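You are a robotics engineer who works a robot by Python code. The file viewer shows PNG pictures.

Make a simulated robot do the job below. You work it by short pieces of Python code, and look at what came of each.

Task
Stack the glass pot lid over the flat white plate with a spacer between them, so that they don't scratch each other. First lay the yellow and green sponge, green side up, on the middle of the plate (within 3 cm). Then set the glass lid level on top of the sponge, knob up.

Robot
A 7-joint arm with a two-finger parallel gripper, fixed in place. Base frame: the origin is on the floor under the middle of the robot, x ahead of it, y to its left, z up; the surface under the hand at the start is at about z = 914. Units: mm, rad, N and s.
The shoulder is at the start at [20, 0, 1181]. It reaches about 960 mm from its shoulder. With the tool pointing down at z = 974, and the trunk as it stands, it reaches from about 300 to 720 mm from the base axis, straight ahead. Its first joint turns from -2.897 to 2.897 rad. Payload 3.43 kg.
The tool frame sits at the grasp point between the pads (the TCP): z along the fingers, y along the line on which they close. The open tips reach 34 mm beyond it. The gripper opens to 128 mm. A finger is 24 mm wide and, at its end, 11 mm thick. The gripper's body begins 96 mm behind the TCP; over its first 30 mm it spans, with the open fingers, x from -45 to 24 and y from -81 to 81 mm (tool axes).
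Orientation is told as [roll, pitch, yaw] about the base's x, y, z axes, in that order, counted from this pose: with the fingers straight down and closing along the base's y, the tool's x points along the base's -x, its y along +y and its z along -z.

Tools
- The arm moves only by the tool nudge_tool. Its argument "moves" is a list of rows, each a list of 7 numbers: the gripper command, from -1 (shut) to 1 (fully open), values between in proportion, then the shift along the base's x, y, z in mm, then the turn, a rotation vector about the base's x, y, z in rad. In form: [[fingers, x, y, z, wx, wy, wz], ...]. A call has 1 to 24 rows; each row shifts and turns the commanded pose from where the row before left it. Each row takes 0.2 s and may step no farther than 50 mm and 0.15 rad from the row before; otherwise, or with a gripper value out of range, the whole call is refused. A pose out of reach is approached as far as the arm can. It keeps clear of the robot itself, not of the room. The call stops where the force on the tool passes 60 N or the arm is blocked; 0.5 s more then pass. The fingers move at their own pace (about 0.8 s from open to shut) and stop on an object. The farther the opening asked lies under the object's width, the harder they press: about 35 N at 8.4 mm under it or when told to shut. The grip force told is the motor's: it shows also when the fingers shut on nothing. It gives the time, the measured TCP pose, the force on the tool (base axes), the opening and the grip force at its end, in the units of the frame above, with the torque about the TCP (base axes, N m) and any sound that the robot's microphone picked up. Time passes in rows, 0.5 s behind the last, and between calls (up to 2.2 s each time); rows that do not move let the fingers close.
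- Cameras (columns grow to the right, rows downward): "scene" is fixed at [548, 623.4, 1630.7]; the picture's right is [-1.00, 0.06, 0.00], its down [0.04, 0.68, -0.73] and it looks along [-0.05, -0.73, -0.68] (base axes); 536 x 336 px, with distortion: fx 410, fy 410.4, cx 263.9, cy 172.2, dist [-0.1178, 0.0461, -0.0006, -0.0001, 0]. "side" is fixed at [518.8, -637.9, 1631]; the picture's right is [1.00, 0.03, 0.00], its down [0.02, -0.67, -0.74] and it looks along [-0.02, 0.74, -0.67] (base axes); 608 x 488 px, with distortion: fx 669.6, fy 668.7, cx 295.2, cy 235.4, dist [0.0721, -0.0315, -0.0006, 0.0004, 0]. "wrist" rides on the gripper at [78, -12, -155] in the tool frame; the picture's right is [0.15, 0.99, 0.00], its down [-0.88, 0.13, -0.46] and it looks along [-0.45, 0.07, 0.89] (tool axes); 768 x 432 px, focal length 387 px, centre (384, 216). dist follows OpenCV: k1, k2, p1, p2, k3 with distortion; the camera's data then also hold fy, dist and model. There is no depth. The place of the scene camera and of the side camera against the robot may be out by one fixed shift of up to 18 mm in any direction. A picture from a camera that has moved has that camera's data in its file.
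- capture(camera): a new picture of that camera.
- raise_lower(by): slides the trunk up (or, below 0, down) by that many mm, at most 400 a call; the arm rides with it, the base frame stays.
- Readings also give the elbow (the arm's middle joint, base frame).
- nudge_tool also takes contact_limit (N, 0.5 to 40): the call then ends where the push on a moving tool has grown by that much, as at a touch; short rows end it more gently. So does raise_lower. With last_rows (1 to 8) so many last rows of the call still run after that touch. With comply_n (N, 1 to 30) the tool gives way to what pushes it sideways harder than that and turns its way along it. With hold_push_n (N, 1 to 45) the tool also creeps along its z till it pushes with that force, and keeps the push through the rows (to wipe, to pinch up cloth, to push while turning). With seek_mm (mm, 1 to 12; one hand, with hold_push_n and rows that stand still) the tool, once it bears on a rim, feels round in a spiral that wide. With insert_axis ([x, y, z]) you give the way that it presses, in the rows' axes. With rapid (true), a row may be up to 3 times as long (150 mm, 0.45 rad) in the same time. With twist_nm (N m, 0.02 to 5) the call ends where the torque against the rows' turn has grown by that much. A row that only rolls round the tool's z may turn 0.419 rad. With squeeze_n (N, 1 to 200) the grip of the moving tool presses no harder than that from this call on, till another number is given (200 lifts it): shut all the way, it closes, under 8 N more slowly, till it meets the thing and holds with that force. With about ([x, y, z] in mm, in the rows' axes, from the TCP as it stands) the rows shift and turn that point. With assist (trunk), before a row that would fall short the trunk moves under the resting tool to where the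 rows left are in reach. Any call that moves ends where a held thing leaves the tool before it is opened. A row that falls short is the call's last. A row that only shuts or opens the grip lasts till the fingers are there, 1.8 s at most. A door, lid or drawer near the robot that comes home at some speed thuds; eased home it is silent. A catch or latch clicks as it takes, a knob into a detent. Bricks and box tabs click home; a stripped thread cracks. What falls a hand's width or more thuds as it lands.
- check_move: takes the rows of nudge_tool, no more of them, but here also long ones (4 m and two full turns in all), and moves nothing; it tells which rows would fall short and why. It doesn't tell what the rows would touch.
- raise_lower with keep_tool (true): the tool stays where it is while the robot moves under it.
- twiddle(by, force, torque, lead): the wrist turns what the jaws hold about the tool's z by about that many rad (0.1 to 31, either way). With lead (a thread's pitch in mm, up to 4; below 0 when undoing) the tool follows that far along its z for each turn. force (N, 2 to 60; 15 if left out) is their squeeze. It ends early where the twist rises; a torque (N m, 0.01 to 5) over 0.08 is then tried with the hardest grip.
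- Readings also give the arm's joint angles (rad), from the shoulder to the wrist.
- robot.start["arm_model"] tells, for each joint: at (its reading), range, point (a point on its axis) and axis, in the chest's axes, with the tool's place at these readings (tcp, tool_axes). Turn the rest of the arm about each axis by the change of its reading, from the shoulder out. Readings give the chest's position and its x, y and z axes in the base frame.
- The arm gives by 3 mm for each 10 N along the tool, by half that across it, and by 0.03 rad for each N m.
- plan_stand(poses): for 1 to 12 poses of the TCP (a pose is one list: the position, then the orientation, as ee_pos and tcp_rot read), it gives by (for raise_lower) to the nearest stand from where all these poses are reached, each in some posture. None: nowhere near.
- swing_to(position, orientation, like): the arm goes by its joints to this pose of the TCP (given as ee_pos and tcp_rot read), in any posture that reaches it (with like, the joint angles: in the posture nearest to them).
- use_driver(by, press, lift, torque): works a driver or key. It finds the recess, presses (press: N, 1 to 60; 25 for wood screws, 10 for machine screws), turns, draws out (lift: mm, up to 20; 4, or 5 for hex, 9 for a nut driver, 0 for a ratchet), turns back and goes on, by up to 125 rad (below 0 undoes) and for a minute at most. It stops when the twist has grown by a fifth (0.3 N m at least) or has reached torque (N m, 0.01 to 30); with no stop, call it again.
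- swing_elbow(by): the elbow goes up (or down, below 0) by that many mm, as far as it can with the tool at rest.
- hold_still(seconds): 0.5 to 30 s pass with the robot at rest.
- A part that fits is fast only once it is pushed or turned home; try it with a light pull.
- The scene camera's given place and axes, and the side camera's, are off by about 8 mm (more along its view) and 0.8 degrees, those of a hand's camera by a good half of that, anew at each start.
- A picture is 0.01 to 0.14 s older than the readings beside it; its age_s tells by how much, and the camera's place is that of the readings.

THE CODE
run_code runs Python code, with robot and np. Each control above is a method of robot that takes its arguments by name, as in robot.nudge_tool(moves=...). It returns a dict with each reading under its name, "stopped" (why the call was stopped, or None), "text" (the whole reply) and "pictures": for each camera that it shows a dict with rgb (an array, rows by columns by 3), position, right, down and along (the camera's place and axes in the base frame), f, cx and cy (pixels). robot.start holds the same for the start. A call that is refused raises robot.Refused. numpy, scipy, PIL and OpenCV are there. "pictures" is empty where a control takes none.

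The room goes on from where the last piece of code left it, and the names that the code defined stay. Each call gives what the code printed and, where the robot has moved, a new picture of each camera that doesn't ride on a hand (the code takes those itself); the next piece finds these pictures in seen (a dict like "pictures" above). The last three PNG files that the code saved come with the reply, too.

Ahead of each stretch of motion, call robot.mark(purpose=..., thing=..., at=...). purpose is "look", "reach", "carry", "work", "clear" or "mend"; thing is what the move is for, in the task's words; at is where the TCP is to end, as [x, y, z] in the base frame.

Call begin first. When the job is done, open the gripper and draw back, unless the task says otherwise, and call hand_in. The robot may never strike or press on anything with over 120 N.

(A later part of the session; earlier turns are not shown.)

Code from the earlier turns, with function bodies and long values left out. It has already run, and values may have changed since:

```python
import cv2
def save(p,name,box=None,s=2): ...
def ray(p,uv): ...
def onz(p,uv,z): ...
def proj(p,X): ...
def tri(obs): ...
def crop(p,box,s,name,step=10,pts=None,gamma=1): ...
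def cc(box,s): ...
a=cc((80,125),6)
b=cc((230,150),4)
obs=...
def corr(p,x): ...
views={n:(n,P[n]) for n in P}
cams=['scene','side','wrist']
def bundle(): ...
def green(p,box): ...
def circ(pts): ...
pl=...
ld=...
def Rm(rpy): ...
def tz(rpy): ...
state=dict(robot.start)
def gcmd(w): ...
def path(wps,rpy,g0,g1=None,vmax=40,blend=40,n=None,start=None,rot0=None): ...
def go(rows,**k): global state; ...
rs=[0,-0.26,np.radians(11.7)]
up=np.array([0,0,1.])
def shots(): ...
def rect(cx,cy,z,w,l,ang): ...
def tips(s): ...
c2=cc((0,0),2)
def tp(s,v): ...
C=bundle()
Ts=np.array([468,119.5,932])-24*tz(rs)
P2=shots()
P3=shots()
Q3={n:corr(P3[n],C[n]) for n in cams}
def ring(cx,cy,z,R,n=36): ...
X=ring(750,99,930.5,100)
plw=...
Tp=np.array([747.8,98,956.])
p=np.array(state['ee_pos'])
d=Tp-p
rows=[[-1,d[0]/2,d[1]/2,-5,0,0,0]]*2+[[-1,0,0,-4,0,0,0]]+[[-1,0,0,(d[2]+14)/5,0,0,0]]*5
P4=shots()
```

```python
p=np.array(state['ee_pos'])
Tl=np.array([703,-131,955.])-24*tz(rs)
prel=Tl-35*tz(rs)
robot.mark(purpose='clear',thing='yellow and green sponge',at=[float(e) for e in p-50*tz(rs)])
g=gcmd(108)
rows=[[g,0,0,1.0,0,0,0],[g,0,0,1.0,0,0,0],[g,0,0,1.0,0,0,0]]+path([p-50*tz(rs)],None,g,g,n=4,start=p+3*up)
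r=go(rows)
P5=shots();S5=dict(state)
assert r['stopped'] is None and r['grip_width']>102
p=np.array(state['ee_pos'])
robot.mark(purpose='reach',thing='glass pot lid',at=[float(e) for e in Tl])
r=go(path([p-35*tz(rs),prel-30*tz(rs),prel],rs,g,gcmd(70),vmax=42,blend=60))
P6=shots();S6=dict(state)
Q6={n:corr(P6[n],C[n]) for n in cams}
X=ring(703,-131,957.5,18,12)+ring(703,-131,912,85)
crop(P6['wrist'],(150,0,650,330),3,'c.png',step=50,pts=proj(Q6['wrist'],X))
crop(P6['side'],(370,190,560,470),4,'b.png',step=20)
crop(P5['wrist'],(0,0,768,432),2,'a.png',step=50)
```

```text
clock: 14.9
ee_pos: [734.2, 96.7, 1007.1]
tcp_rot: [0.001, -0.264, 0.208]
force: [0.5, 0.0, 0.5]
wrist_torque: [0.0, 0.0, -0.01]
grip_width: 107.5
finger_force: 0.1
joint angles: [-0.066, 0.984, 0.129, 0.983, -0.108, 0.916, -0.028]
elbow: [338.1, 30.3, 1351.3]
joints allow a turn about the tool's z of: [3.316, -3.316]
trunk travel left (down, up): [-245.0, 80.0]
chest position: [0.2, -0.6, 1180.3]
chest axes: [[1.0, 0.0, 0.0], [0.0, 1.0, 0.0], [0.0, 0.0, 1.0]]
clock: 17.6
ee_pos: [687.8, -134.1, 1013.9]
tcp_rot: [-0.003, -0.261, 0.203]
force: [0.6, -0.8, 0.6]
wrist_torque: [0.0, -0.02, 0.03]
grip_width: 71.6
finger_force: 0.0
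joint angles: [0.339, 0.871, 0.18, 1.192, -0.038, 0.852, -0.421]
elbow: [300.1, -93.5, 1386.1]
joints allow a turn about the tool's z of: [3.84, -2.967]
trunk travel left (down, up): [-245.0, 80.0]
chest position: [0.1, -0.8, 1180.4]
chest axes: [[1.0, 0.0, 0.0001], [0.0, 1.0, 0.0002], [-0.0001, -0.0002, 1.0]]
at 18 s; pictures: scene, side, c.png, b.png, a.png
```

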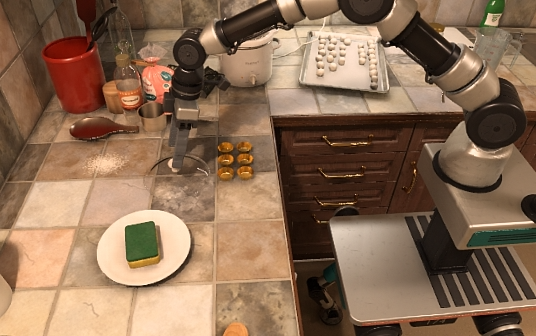

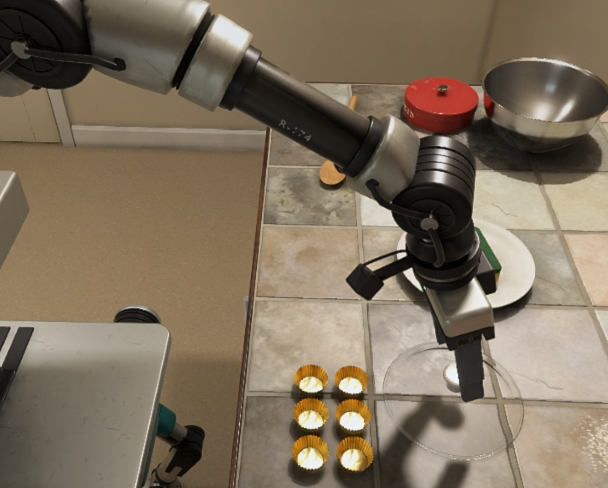

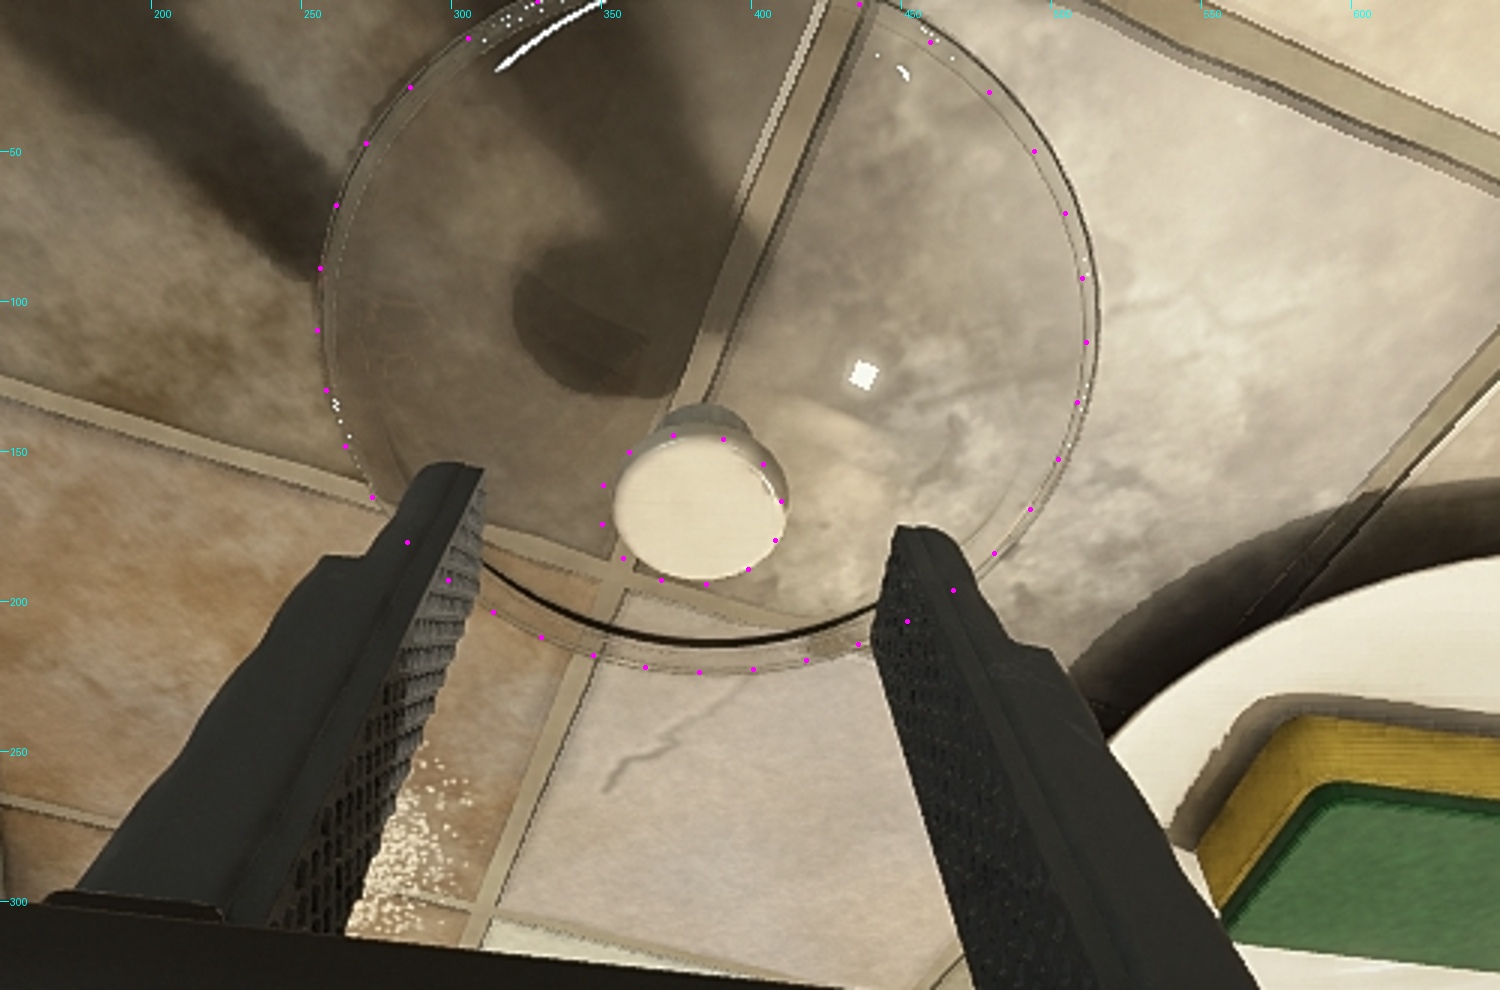

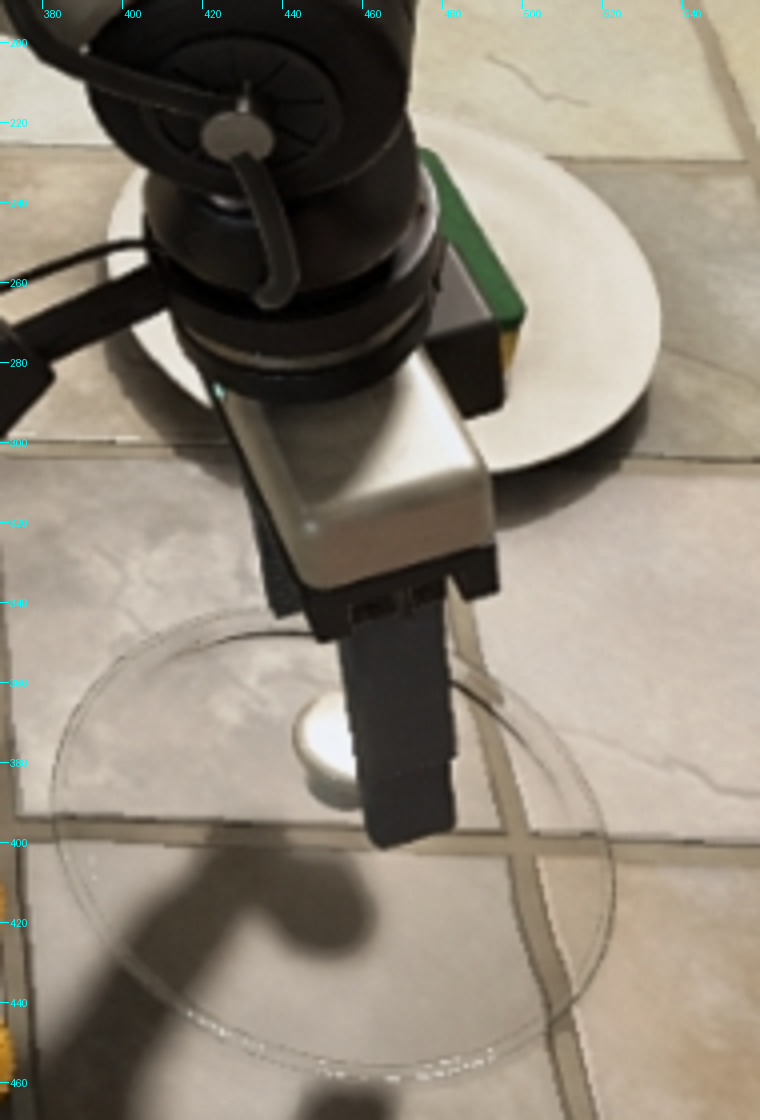

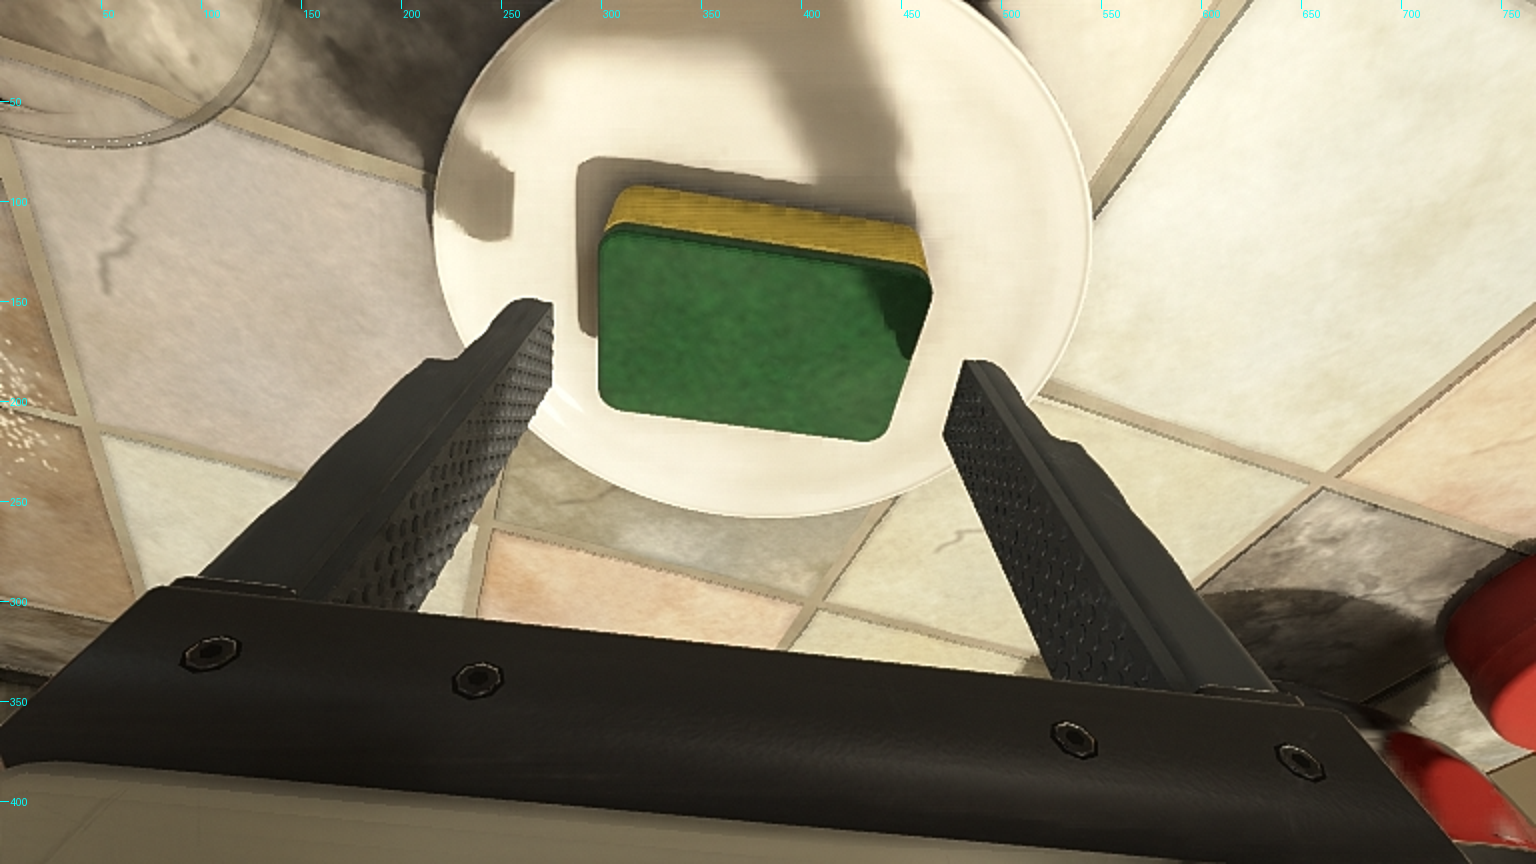

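```python
c3=cc((150,0),3)
views['w6']=('wrist',P6['wrist']);views['w5']=('wrist',P5['wrist']);views['w3']=('wrist',P3['wrist'])
obs['F']['w6']=c3(618,577);obs['knob']['w6']=c3(700,510)
obs['I']={'w6':c3(484,914),'w5':c2(90,425),'w3':c2(30,459),'scene':a(81,323)}
obs['J']={'w5':c2(1325,481),'w3':c2(1377,518),'side':b(1314,325)}
C=bundle()
Q5={n:corr(P5[n],C[n]) for n in cams};Q6={n:corr(P6[n],C[n]) for n in cams}
g5=green(P5['wrist'],(290,100,480,230));gs=green(P6['scene'],(115,215,170,275))
for z in [944,947,950,953]:
    for q,gg in [(Q5['wrist'],g5),(Q6['scene'],gs)]:
        pts=np.array([onz(q,uv,z)[:2] for uv in gg],np.float32)
        print(z,[np.round(e,1) for e in cv2.minAreaRect(pts)])
plw5=[c2(*e) for e in [(553,0),(460,115),(433,230),(455,330),(540,440),(765,518),(905,495),(1040,387),(1093,230),(1060,110),(972,0)]]
for z in [928,931,934]: print(z,circ([onz(Q5['wrist'],uv,z) for uv in plw5]),circ([onz(Q6['scene'],uv,z) for uv in pl['scene']]),circ([onz(Q6['side'],uv,z) for uv in pl['side']]))
kn=[c3(*e) for e in [(614,510),(700,440),(785,512),(700,579),(640,560),(760,561),(640,461),(760,461)]]
for z in [955,958,961]: print('knob',z,circ([onz(Q6['wrist'],uv,z) for uv in kn]))
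kb=[c3(*e) for e in [(658,428),(675,410),(705,402),(735,411),(753,432)]]
for z in [932,936,940]: print('base',z,circ([onz(Q6['wrist'],uv,z) for uv in kb]),onz(Q6['wrist'],kb[2],z))
lr=[c3(*e) for e in [(318,310),(385,110),(530,0),(890,3),(1030,115),(1101,310),(1050,490),(715,676),(540,641),(370,500)]]
for z in [911,914,917]: print('lid',z,circ([onz(Q6['wrist'],uv,z) for uv in lr]))
crop(P6['wrist'],(330,115,440,210),9,'c.png',step=10)
```

```text
cost 9198.96102648852 n 111 z 923.7219904139832 max 80.25593265701154
scene [26.5 13.5  4.6] [ 1.1  0.3 -1.7]
side [88.9 23.3 27.2] [ 2.4 -7.5 -6.5]
wrist [ 5.7  8.3 -4.5] [ 1.4  0.7 -0.3]
B [581.1  30.6 924.7]
C [571.8 179.4 927.4]
D [553.6 321.  927.8]
E [ 590.1 -288.   923.7]
A [ 592.9 -129.7  923.8]
F [ 745.9 -126.   927.9]
knob [ 687.8 -129.   980.4]
G [441.4  29.8 922.7]
I [ 907.9 -122.4  920.4]
J [765.3 345.5 915.3]
944 [array([757.4, 105.2]), array([68. , 97.3]), np.float64(12.5)]
944 [array([736.7,  91.7]), array([59.3, 90.9]), np.float64(13.9)]
947 [array([755.4, 104.6]), array([67. , 95.8]), np.float64(12.5)]
947 [array([735.8,  94.1]), array([59. , 90.5]), np.float64(13.9)]
950 [array([753.5, 104. ]), array([65.9, 94.4]), np.float64(12.5)]
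950 [array([734.8,  96.5]), array([58.8, 90.1]), np.float64(13.9)]
953 [array([751.5, 103.4]), array([64.9, 92.9]), np.float64(12.5)]
953 [array([733.9,  98.9]), array([58.5, 89.7]), np.float64(13.9)]
928 [752.8 104.  102.3   0.9] [732.8  90.1  98.3   1.4] [703.3 148.4 102.2   1.7]
931 [751.  103.5 100.8   0.8] [731.9  92.5  97.9   1.4] [702.8 144.9 101.8   1.7]
934 [749.3 103.   99.4   0.8] [730.9  94.8  97.5   1.4] [702.4 141.4 101.3   1.7]
knob 955 [ 705.9 -125.7   17.1    0.3]
knob 958 [ 704.  -126.3   16.8    0.3]
knob 961 [ 702.1 -126.9   16.6    0.3]
base 932 [ 704.3 -125.9   11.1    0. ] [ 693.8 -129.8  932. ]
base 936 [ 702.  -126.6   10.9    0. ] [ 691.7 -130.5  936. ]
base 940 [ 699.7 -127.4   10.7    0. ] [ 689.7 -131.1  940. ]
lid 911 [ 702.8 -127.4   87.6    0.6]
lid 914 [ 701.2 -127.9   86.5    0.6]
lid 917 [ 699.7 -128.3   85.4    0.6]
at 18 s; pictures: c.png
```

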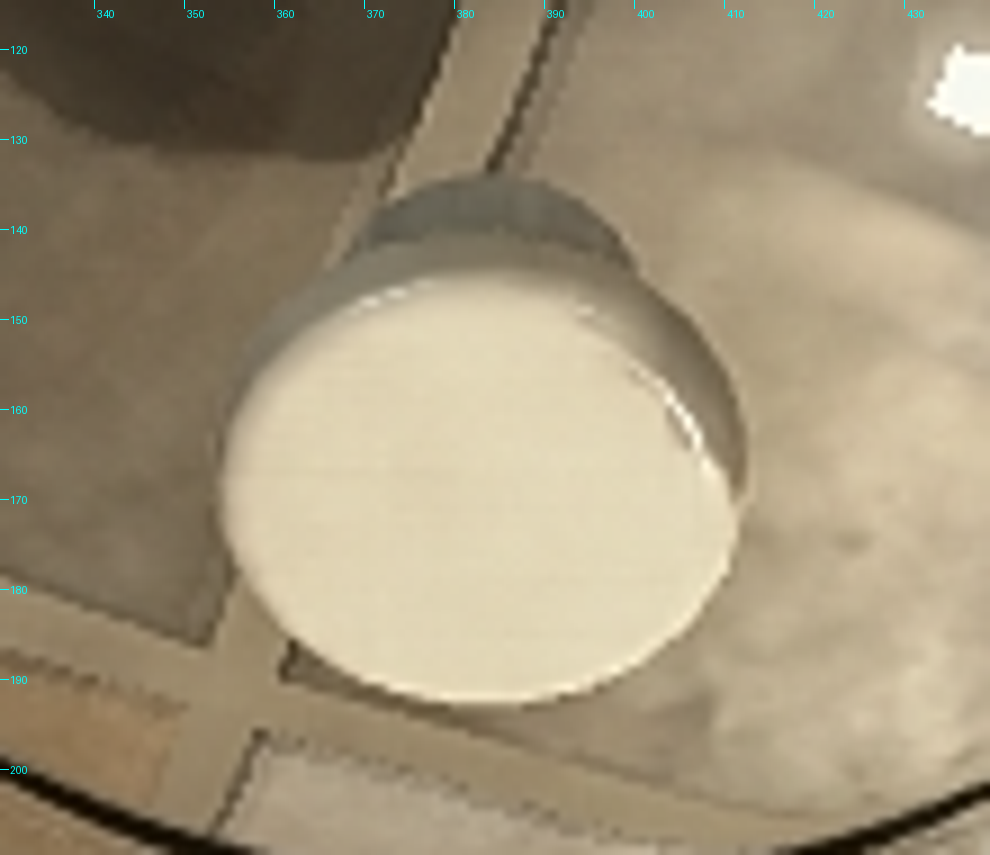

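```python
obs['J'].pop('side')
obs['K']={'w5':c2(813,601),'side':b(1314,325)}
C=bundle()
Q5={n:corr(P5[n],C[n]) for n in cams};Q6={n:corr(P6[n],C[n]) for n in cams}
for z in [944,947,950,953]:
    for q,gg in [(Q5['wrist'],g5),(Q6['scene'],gs)]:
        pts=np.array([onz(q,uv,z)[:2] for uv in gg],np.float32)
        print(z,[np.round(e,1) for e in cv2.minAreaRect(pts)])
for z in [928,931,934]: print(z,circ([onz(Q5['wrist'],uv,z) for uv in plw5]),circ([onz(Q6['scene'],uv,z) for uv in pl['scene']]),circ([onz(Q6['side'],uv,z) for uv in pl['side']]))
for z in [955,958,961]: print('knob',z,circ([onz(Q6['wrist'],uv,z) for uv in kn]))
for z in [932,936,940]: print('base',z,circ([onz(Q6['wrist'],uv,z) for uv in kb]))
for z in [911,914,917]: print('lid',z,circ([onz(Q6['wrist'],uv,z) for uv in lr]),circ([onz(Q6['side'],uv,z) for uv in ld['side']]))
```

```text
cost 22.995651237727454 n 114 z 910.2894681803896 max 2.1900912372523504
scene [ 11.7   7.2 -16.1] [ 0.1  0.7 -0.4]
side [-5.6 -9.8 12.6] [-0.1  0.3 -0.4]
wrist [ 4.  -0.8 -3. ] [-0.2  0.5  0. ]
B [600.2  27.  910.1]
C [599.7 186.9 910.4]
D [599.3 346.1 910.3]
E [ 601.2 -294.5  910.2]
A [ 601.  -134.1  910.3]
F [ 760.4 -132.5  910.3]
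knob [ 701.3 -129.9  958. ]
G [446.3  26.8 910.1]
I [ 918.9 -131.5  910.4]
J [758.6 347.1 910.2]
K [915.  187.5 910.3]
944 [array([755.7, 102. ]), array([68. , 95.7]), np.float64(12.1)]
944 [array([753.6,  98.9]), array([60.4, 91.6]), np.float64(12.0)]
947 [array([753.6, 101.4]), array([67. , 94.2]), np.float64(12.1)]
947 [array([752.7, 101.2]), array([60.2, 91.2]), np.float64(12.0)]
950 [array([751.5, 100.8]), array([65.9, 92.7]), np.float64(12.1)]
950 [array([751.8, 103.6]), array([59.9, 90.8]), np.float64(12.0)]
953 [array([749.4, 100.2]), array([64.9, 91.3]), np.float64(12.1)]
953 [array([750.8, 105.9]), array([59.6, 90.4]), np.float64(12.0)]
928 [752.8 101.7 101.3   0.7] [750.2  98.3  99.6   1.1] [751.5 103.  100.8   0.4]
931 [751.  101.1  99.8   0.7] [749.3 100.6  99.2   1.1] [750.5  99.9 100.4   0.4]
934 [749.1 100.6  98.4   0.7] [748.4 102.9  98.8   1.1] [749.5  96.8  99.9   0.4]
knob 955 [ 704.  -128.9   17.     0.2]
knob 958 [ 702.  -129.6   16.7    0.2]
knob 961 [ 699.9 -130.2   16.4    0.2]
base 932 [ 703.  -129.    10.9    0. ]
base 936 [ 700.6 -129.7   10.7    0. ]
base 940 [ 698.2 -130.5   10.5    0. ]
lid 911 [ 703.2 -129.8   86.9    0.5] [ 701.3 -130.5   86.1    0.6]
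lid 914 [ 701.6 -130.3   85.8    0.5] [ 700.6 -132.5   85.8    0.6]
lid 917 [ 699.9 -130.8   84.7    0.5] [ 699.8 -134.6   85.4    0.6]
at 18 s; pictures: none, as the robot has not moved
```

```python
Tl=np.array([701.7,-129.7,953.5])-23*tz(rs)
robot.mark(purpose='reach',thing='glass pot lid',at=[float(e) for e in Tl])
rows=path([Tl],None,gcmd(70),gcmd(58),n=4)+[[gcmd(52),0,0,0,0,0,0]]+[[-1,0,0,0,0,0,0]]
r=go(rows,squeeze_n=30)
P7=shots();S7=dict(state)
crop(P7['wrist'],(150,0,650,330),3,'c.png',step=50)
crop(P7['side'],(370,300,560,470),6,'b.png',step=20)
crop(P7['scene'],(130,110,230,210),9,'a.png',step=20)
```

```text
clock: 19.8
ee_pos: [696.8, -132.5, 976.2]
tcp_rot: [0.002, -0.26, 0.202]
force: [1.3, 1.1, 2.6]
mean force: [-0.14, 0.11, 0.85]
wrist_torque: [-0.03, 0.02, -0.1]
grip_width: 34.3
finger_force: 20.9
joint angles: [0.328, 0.944, 0.176, 1.168, -0.042, 0.805, -0.419]
elbow: [318.3, -95.5, 1362.8]
joints allow a turn about the tool's z of: [3.84, -2.967]
trunk travel left (down, up): [-245.0, 80.0]
chest position: [-0.0, -0.5, 1180.4]
chest axes: [[1.0, 0.0, 0.0002], [0.0, 1.0, -0.0001], [-0.0002, 0.0001, 1.0]]
at 20 s; pictures: scene, side, c.png, b.png, a.png
```

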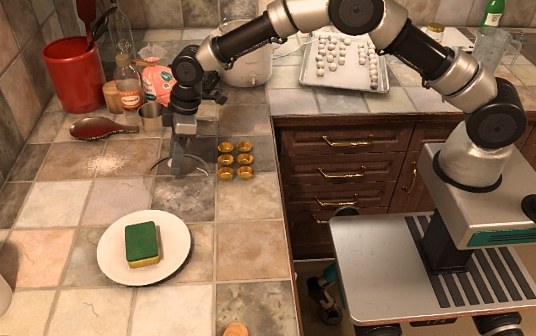

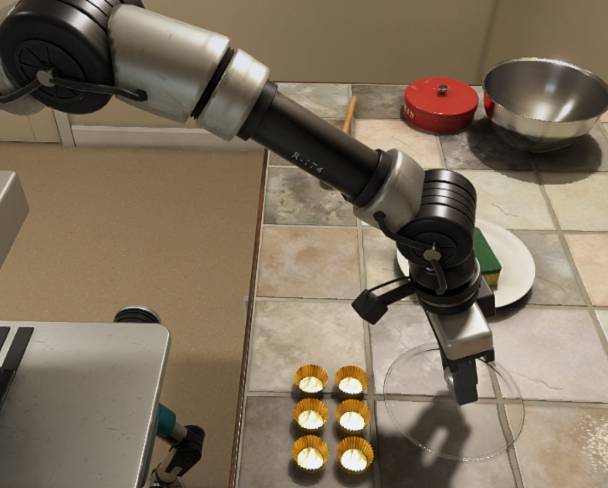

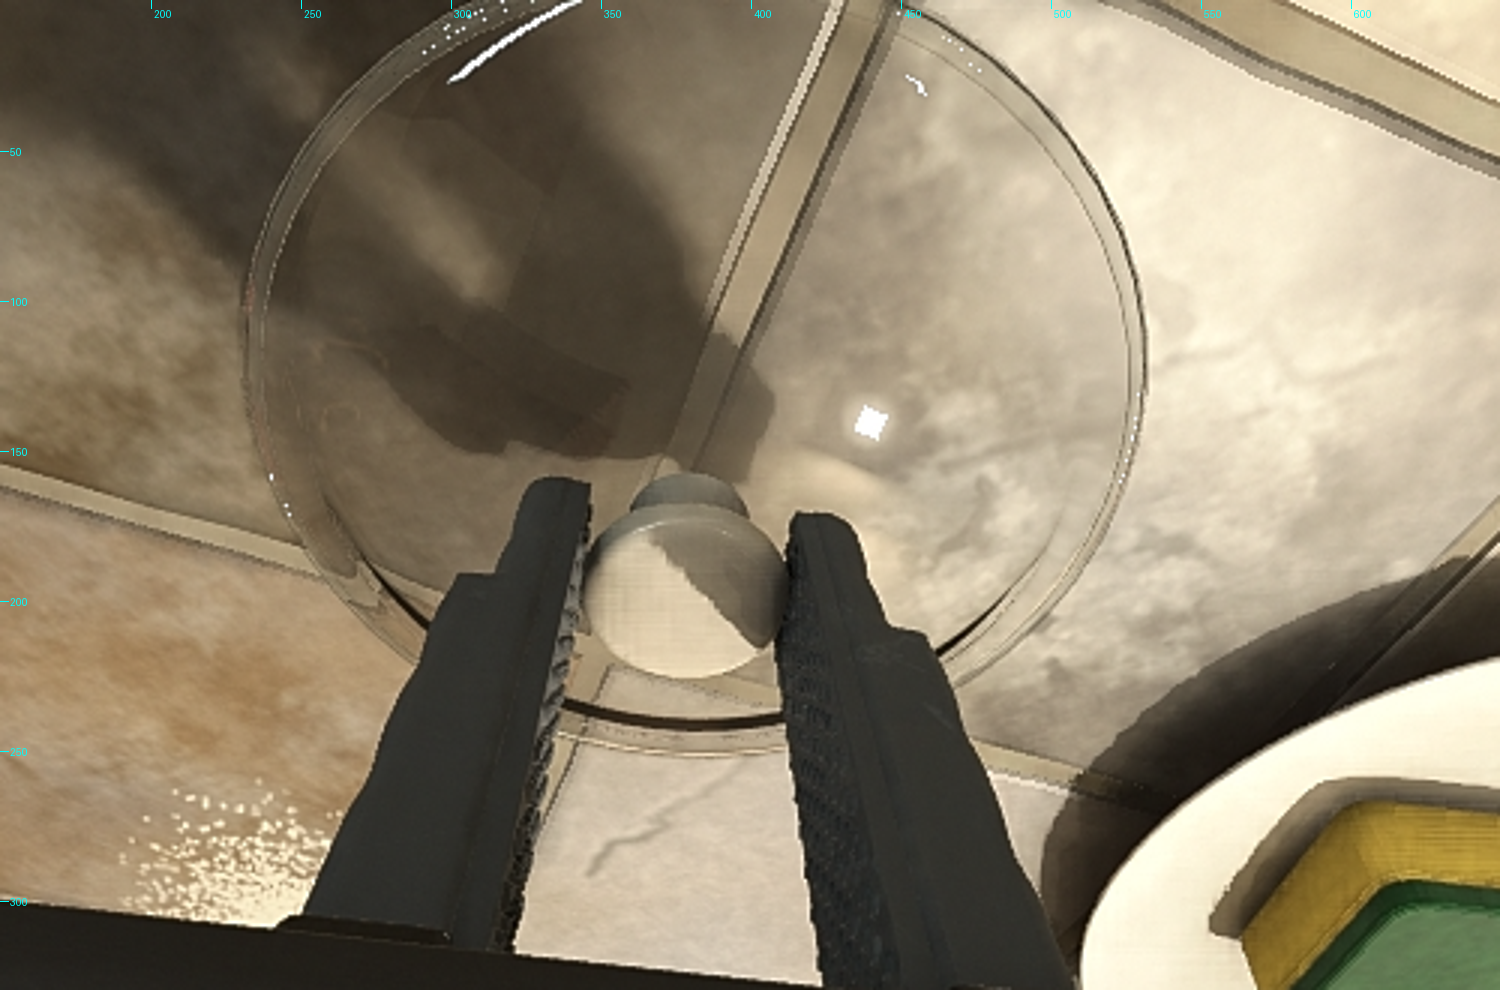

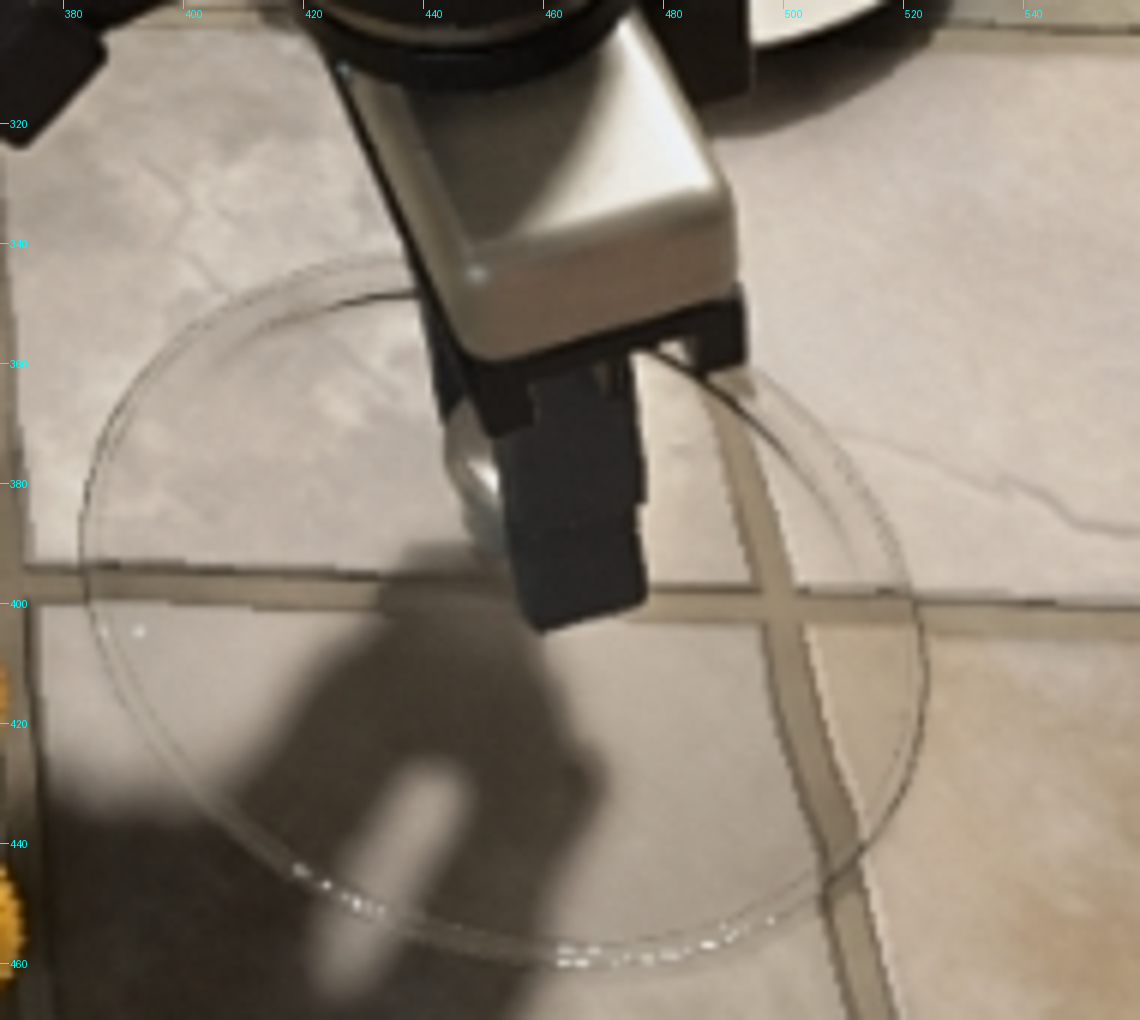

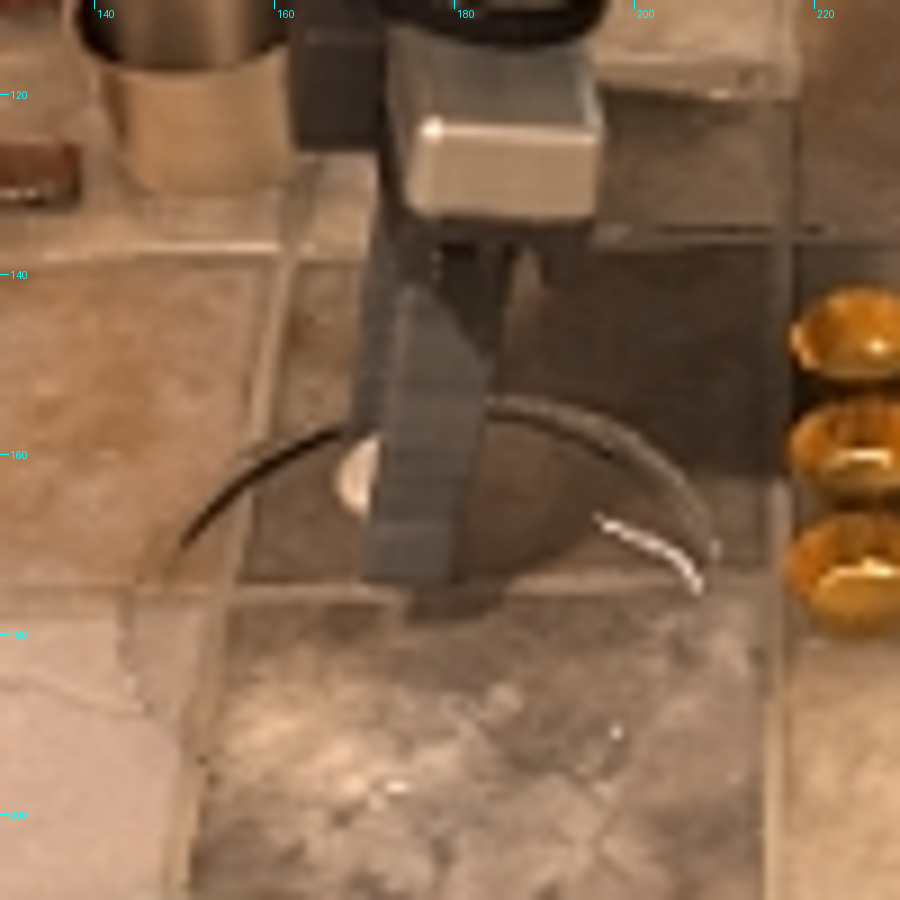

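```python
Q7=corr(P7['wrist'],C['wrist'])
lr7=[c3(*e) for e in [(243,360),(300,155),(460,0),(910,0),(1060,120),(1148,360),(1100,540),(960,686),(690,757),(410,661),(290,530)]]
print(circ([onz(Q7,uv,913) for uv in lr7]))
T2=np.array([746.8,99.7,1000.])
robot.mark(purpose='carry',thing='glass pot lid',at=[float(e) for e in T2])
p=np.array(state['ee_pos'])
r=go(path([p+75*up,[T2[0],T2[1],1052],[T2[0],T2[1],1018]],None,-1,-1,vmax=32,blend=45))
P8=shots();S8=dict(state)
Q8={n:corr(P8[n],C[n]) for n in cams}
d=np.array(state['ee_pos'])-S7['ee_pos']
X=np.array(ring(702.3,-131.2,913,86))+d
crop(P8['wrist'],(150,0,650,330),3,'c.png',step=50,pts=proj(Q8['wrist'],X))
crop(P8['side'],(380,160,560,330),6,'b.png',step=20,pts=proj(Q8['side'],X))
crop(P8['scene'],(85,180,205,300),8,'a.png',step=20,pts=proj(Q8['scene'],X))
```

```text
[ 701.8 -130.6   85.8    0.4]
clock: 23.4
ee_pos: [746.3, 100.2, 1015.3]
tcp_rot: [-0.005, -0.255, 0.204]
force: [0.3, -0.5, -3.1]
wrist_torque: [-0.03, 0.03, 0.03]
grip_width: 34.4
finger_force: 27.1
joint angles: [-0.087, 1.028, 0.11, 0.869, -0.099, 0.991, -0.028]
elbow: [343.7, 30.5, 1335.0]
joints allow a turn about the tool's z of: [3.316, -3.316]
trunk travel left (down, up): [-245.0, 80.0]
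chest position: [0.4, -0.6, 1180.3]
chest axes: [[1.0, 0.0, -0.0002], [0.0, 1.0, 0.0], [0.0002, 0.0, 1.0]]
at 23 s; pictures: scene, side, c.png, b.png, a.png
```

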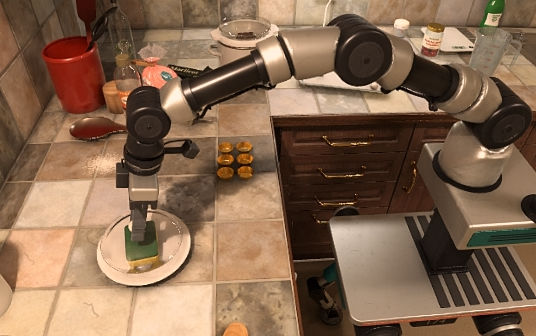

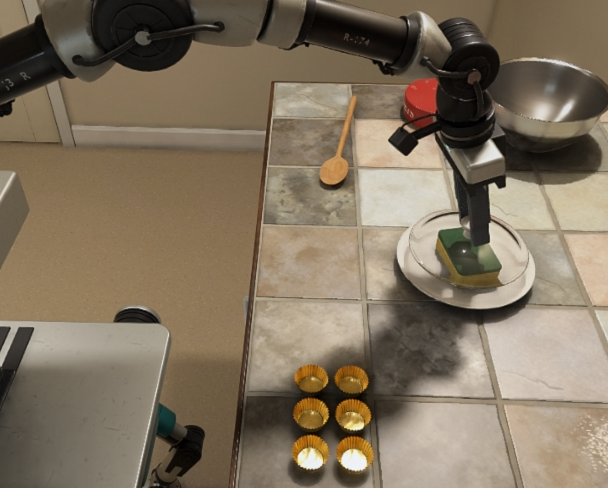

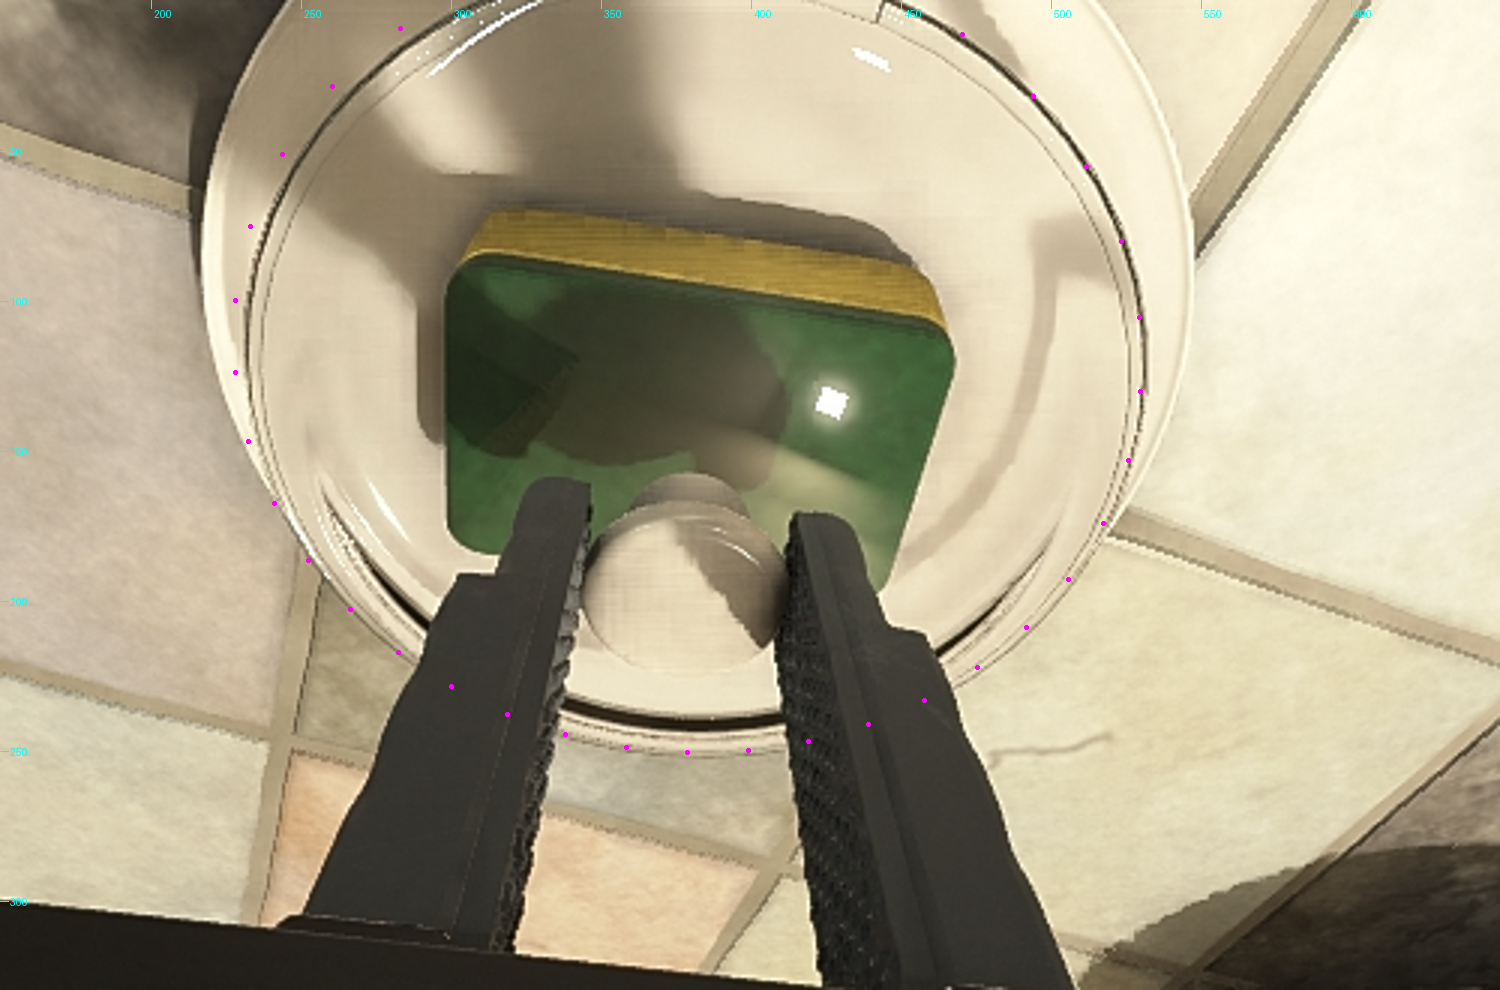

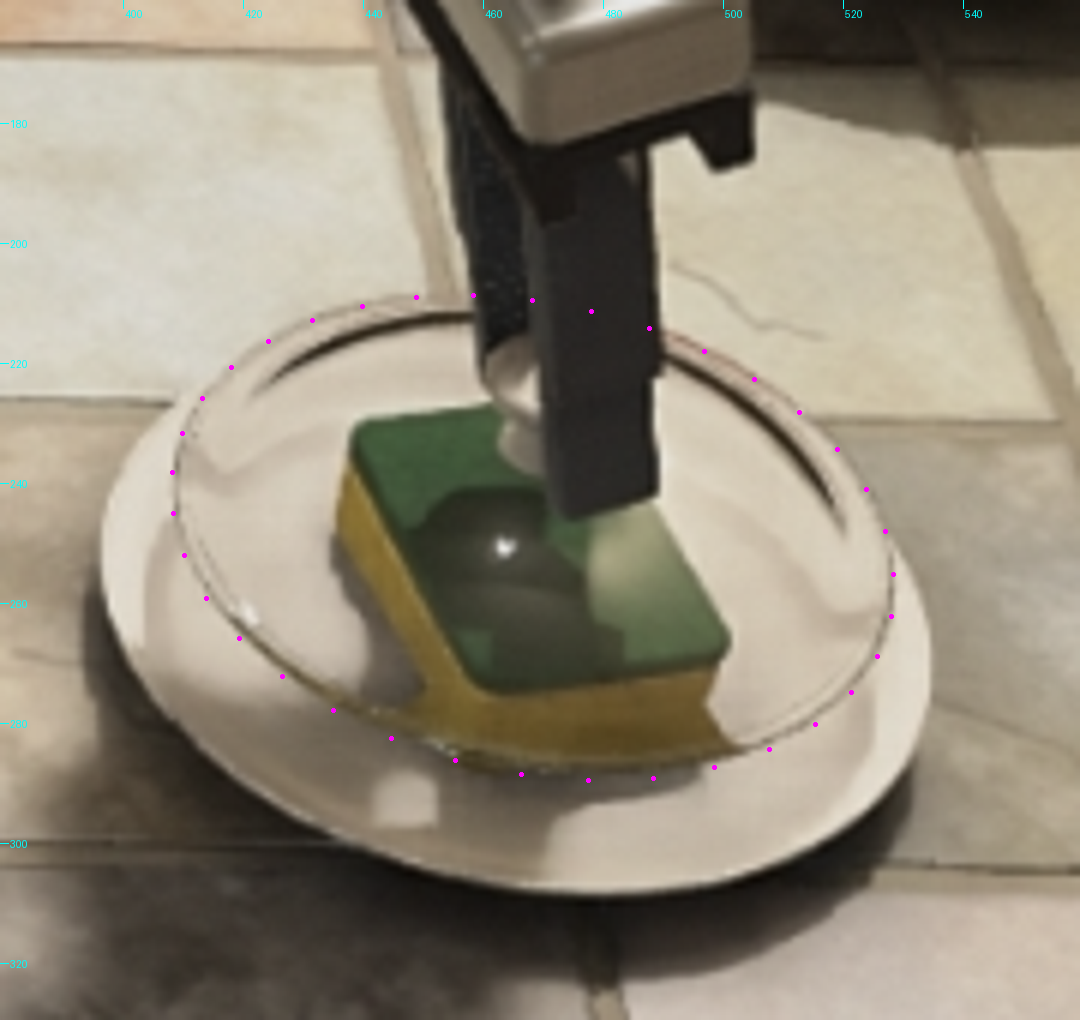

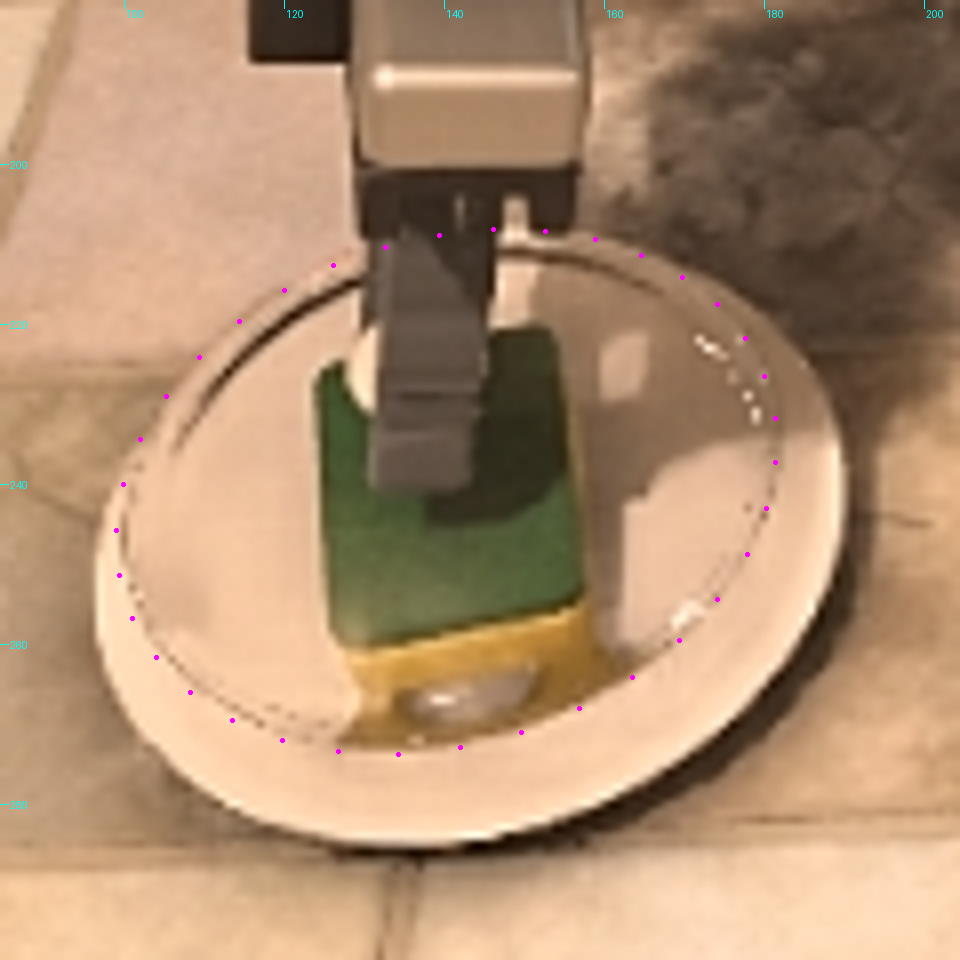

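```python
rows=[[-1,0.3,-0.3,-4,0.002,-0.002,0],[-1,0.3,-0.3,-4,0.002,-0.002,0]]+[[-1,0,0,-2.5,0,0,0]]*2+[[-1,0,0,-1.5,0,0,0]]*8
r=go(rows,contact_limit=3)
P9=shots();S9=dict(state)
crop(P9['wrist'],(150,0,650,330),3,'c.png',step=50)
crop(P9['side'],(380,160,560,330),6,'b.png',step=20)
crop(P9['scene'],(85,180,205,300),8,'a.png',step=20)
```

```text
clock: 25.1
ee_pos: [747.5, 100.3, 1005.8]
tcp_rot: [0.002, -0.257, 0.202]
force: [-0.3, 0.1, -1.5]
wrist_torque: [0.01, 0.02, -0.01]
grip_width: 34.4
finger_force: 27.3
joint angles: [-0.082, 1.044, 0.115, 0.871, -0.094, 0.974, -0.031]
elbow: [347.2, 30.0, 1330.2]
joints allow a turn about the tool's z of: [3.316, -3.316]
trunk travel left (down, up): [-245.0, 80.0]
chest position: [0.3, -0.6, 1180.3]
chest axes: [[1.0, 0.0, -0.0001], [0.0, 1.0, 0.0], [0.0001, 0.0, 1.0]]
stopped in row 6: the force on the tool changed by as much as was asked; the commanded pose now lies on the row's line, as far along as the tool got
at 25 s; pictures: scene, side, c.png, b.png, a.png
```

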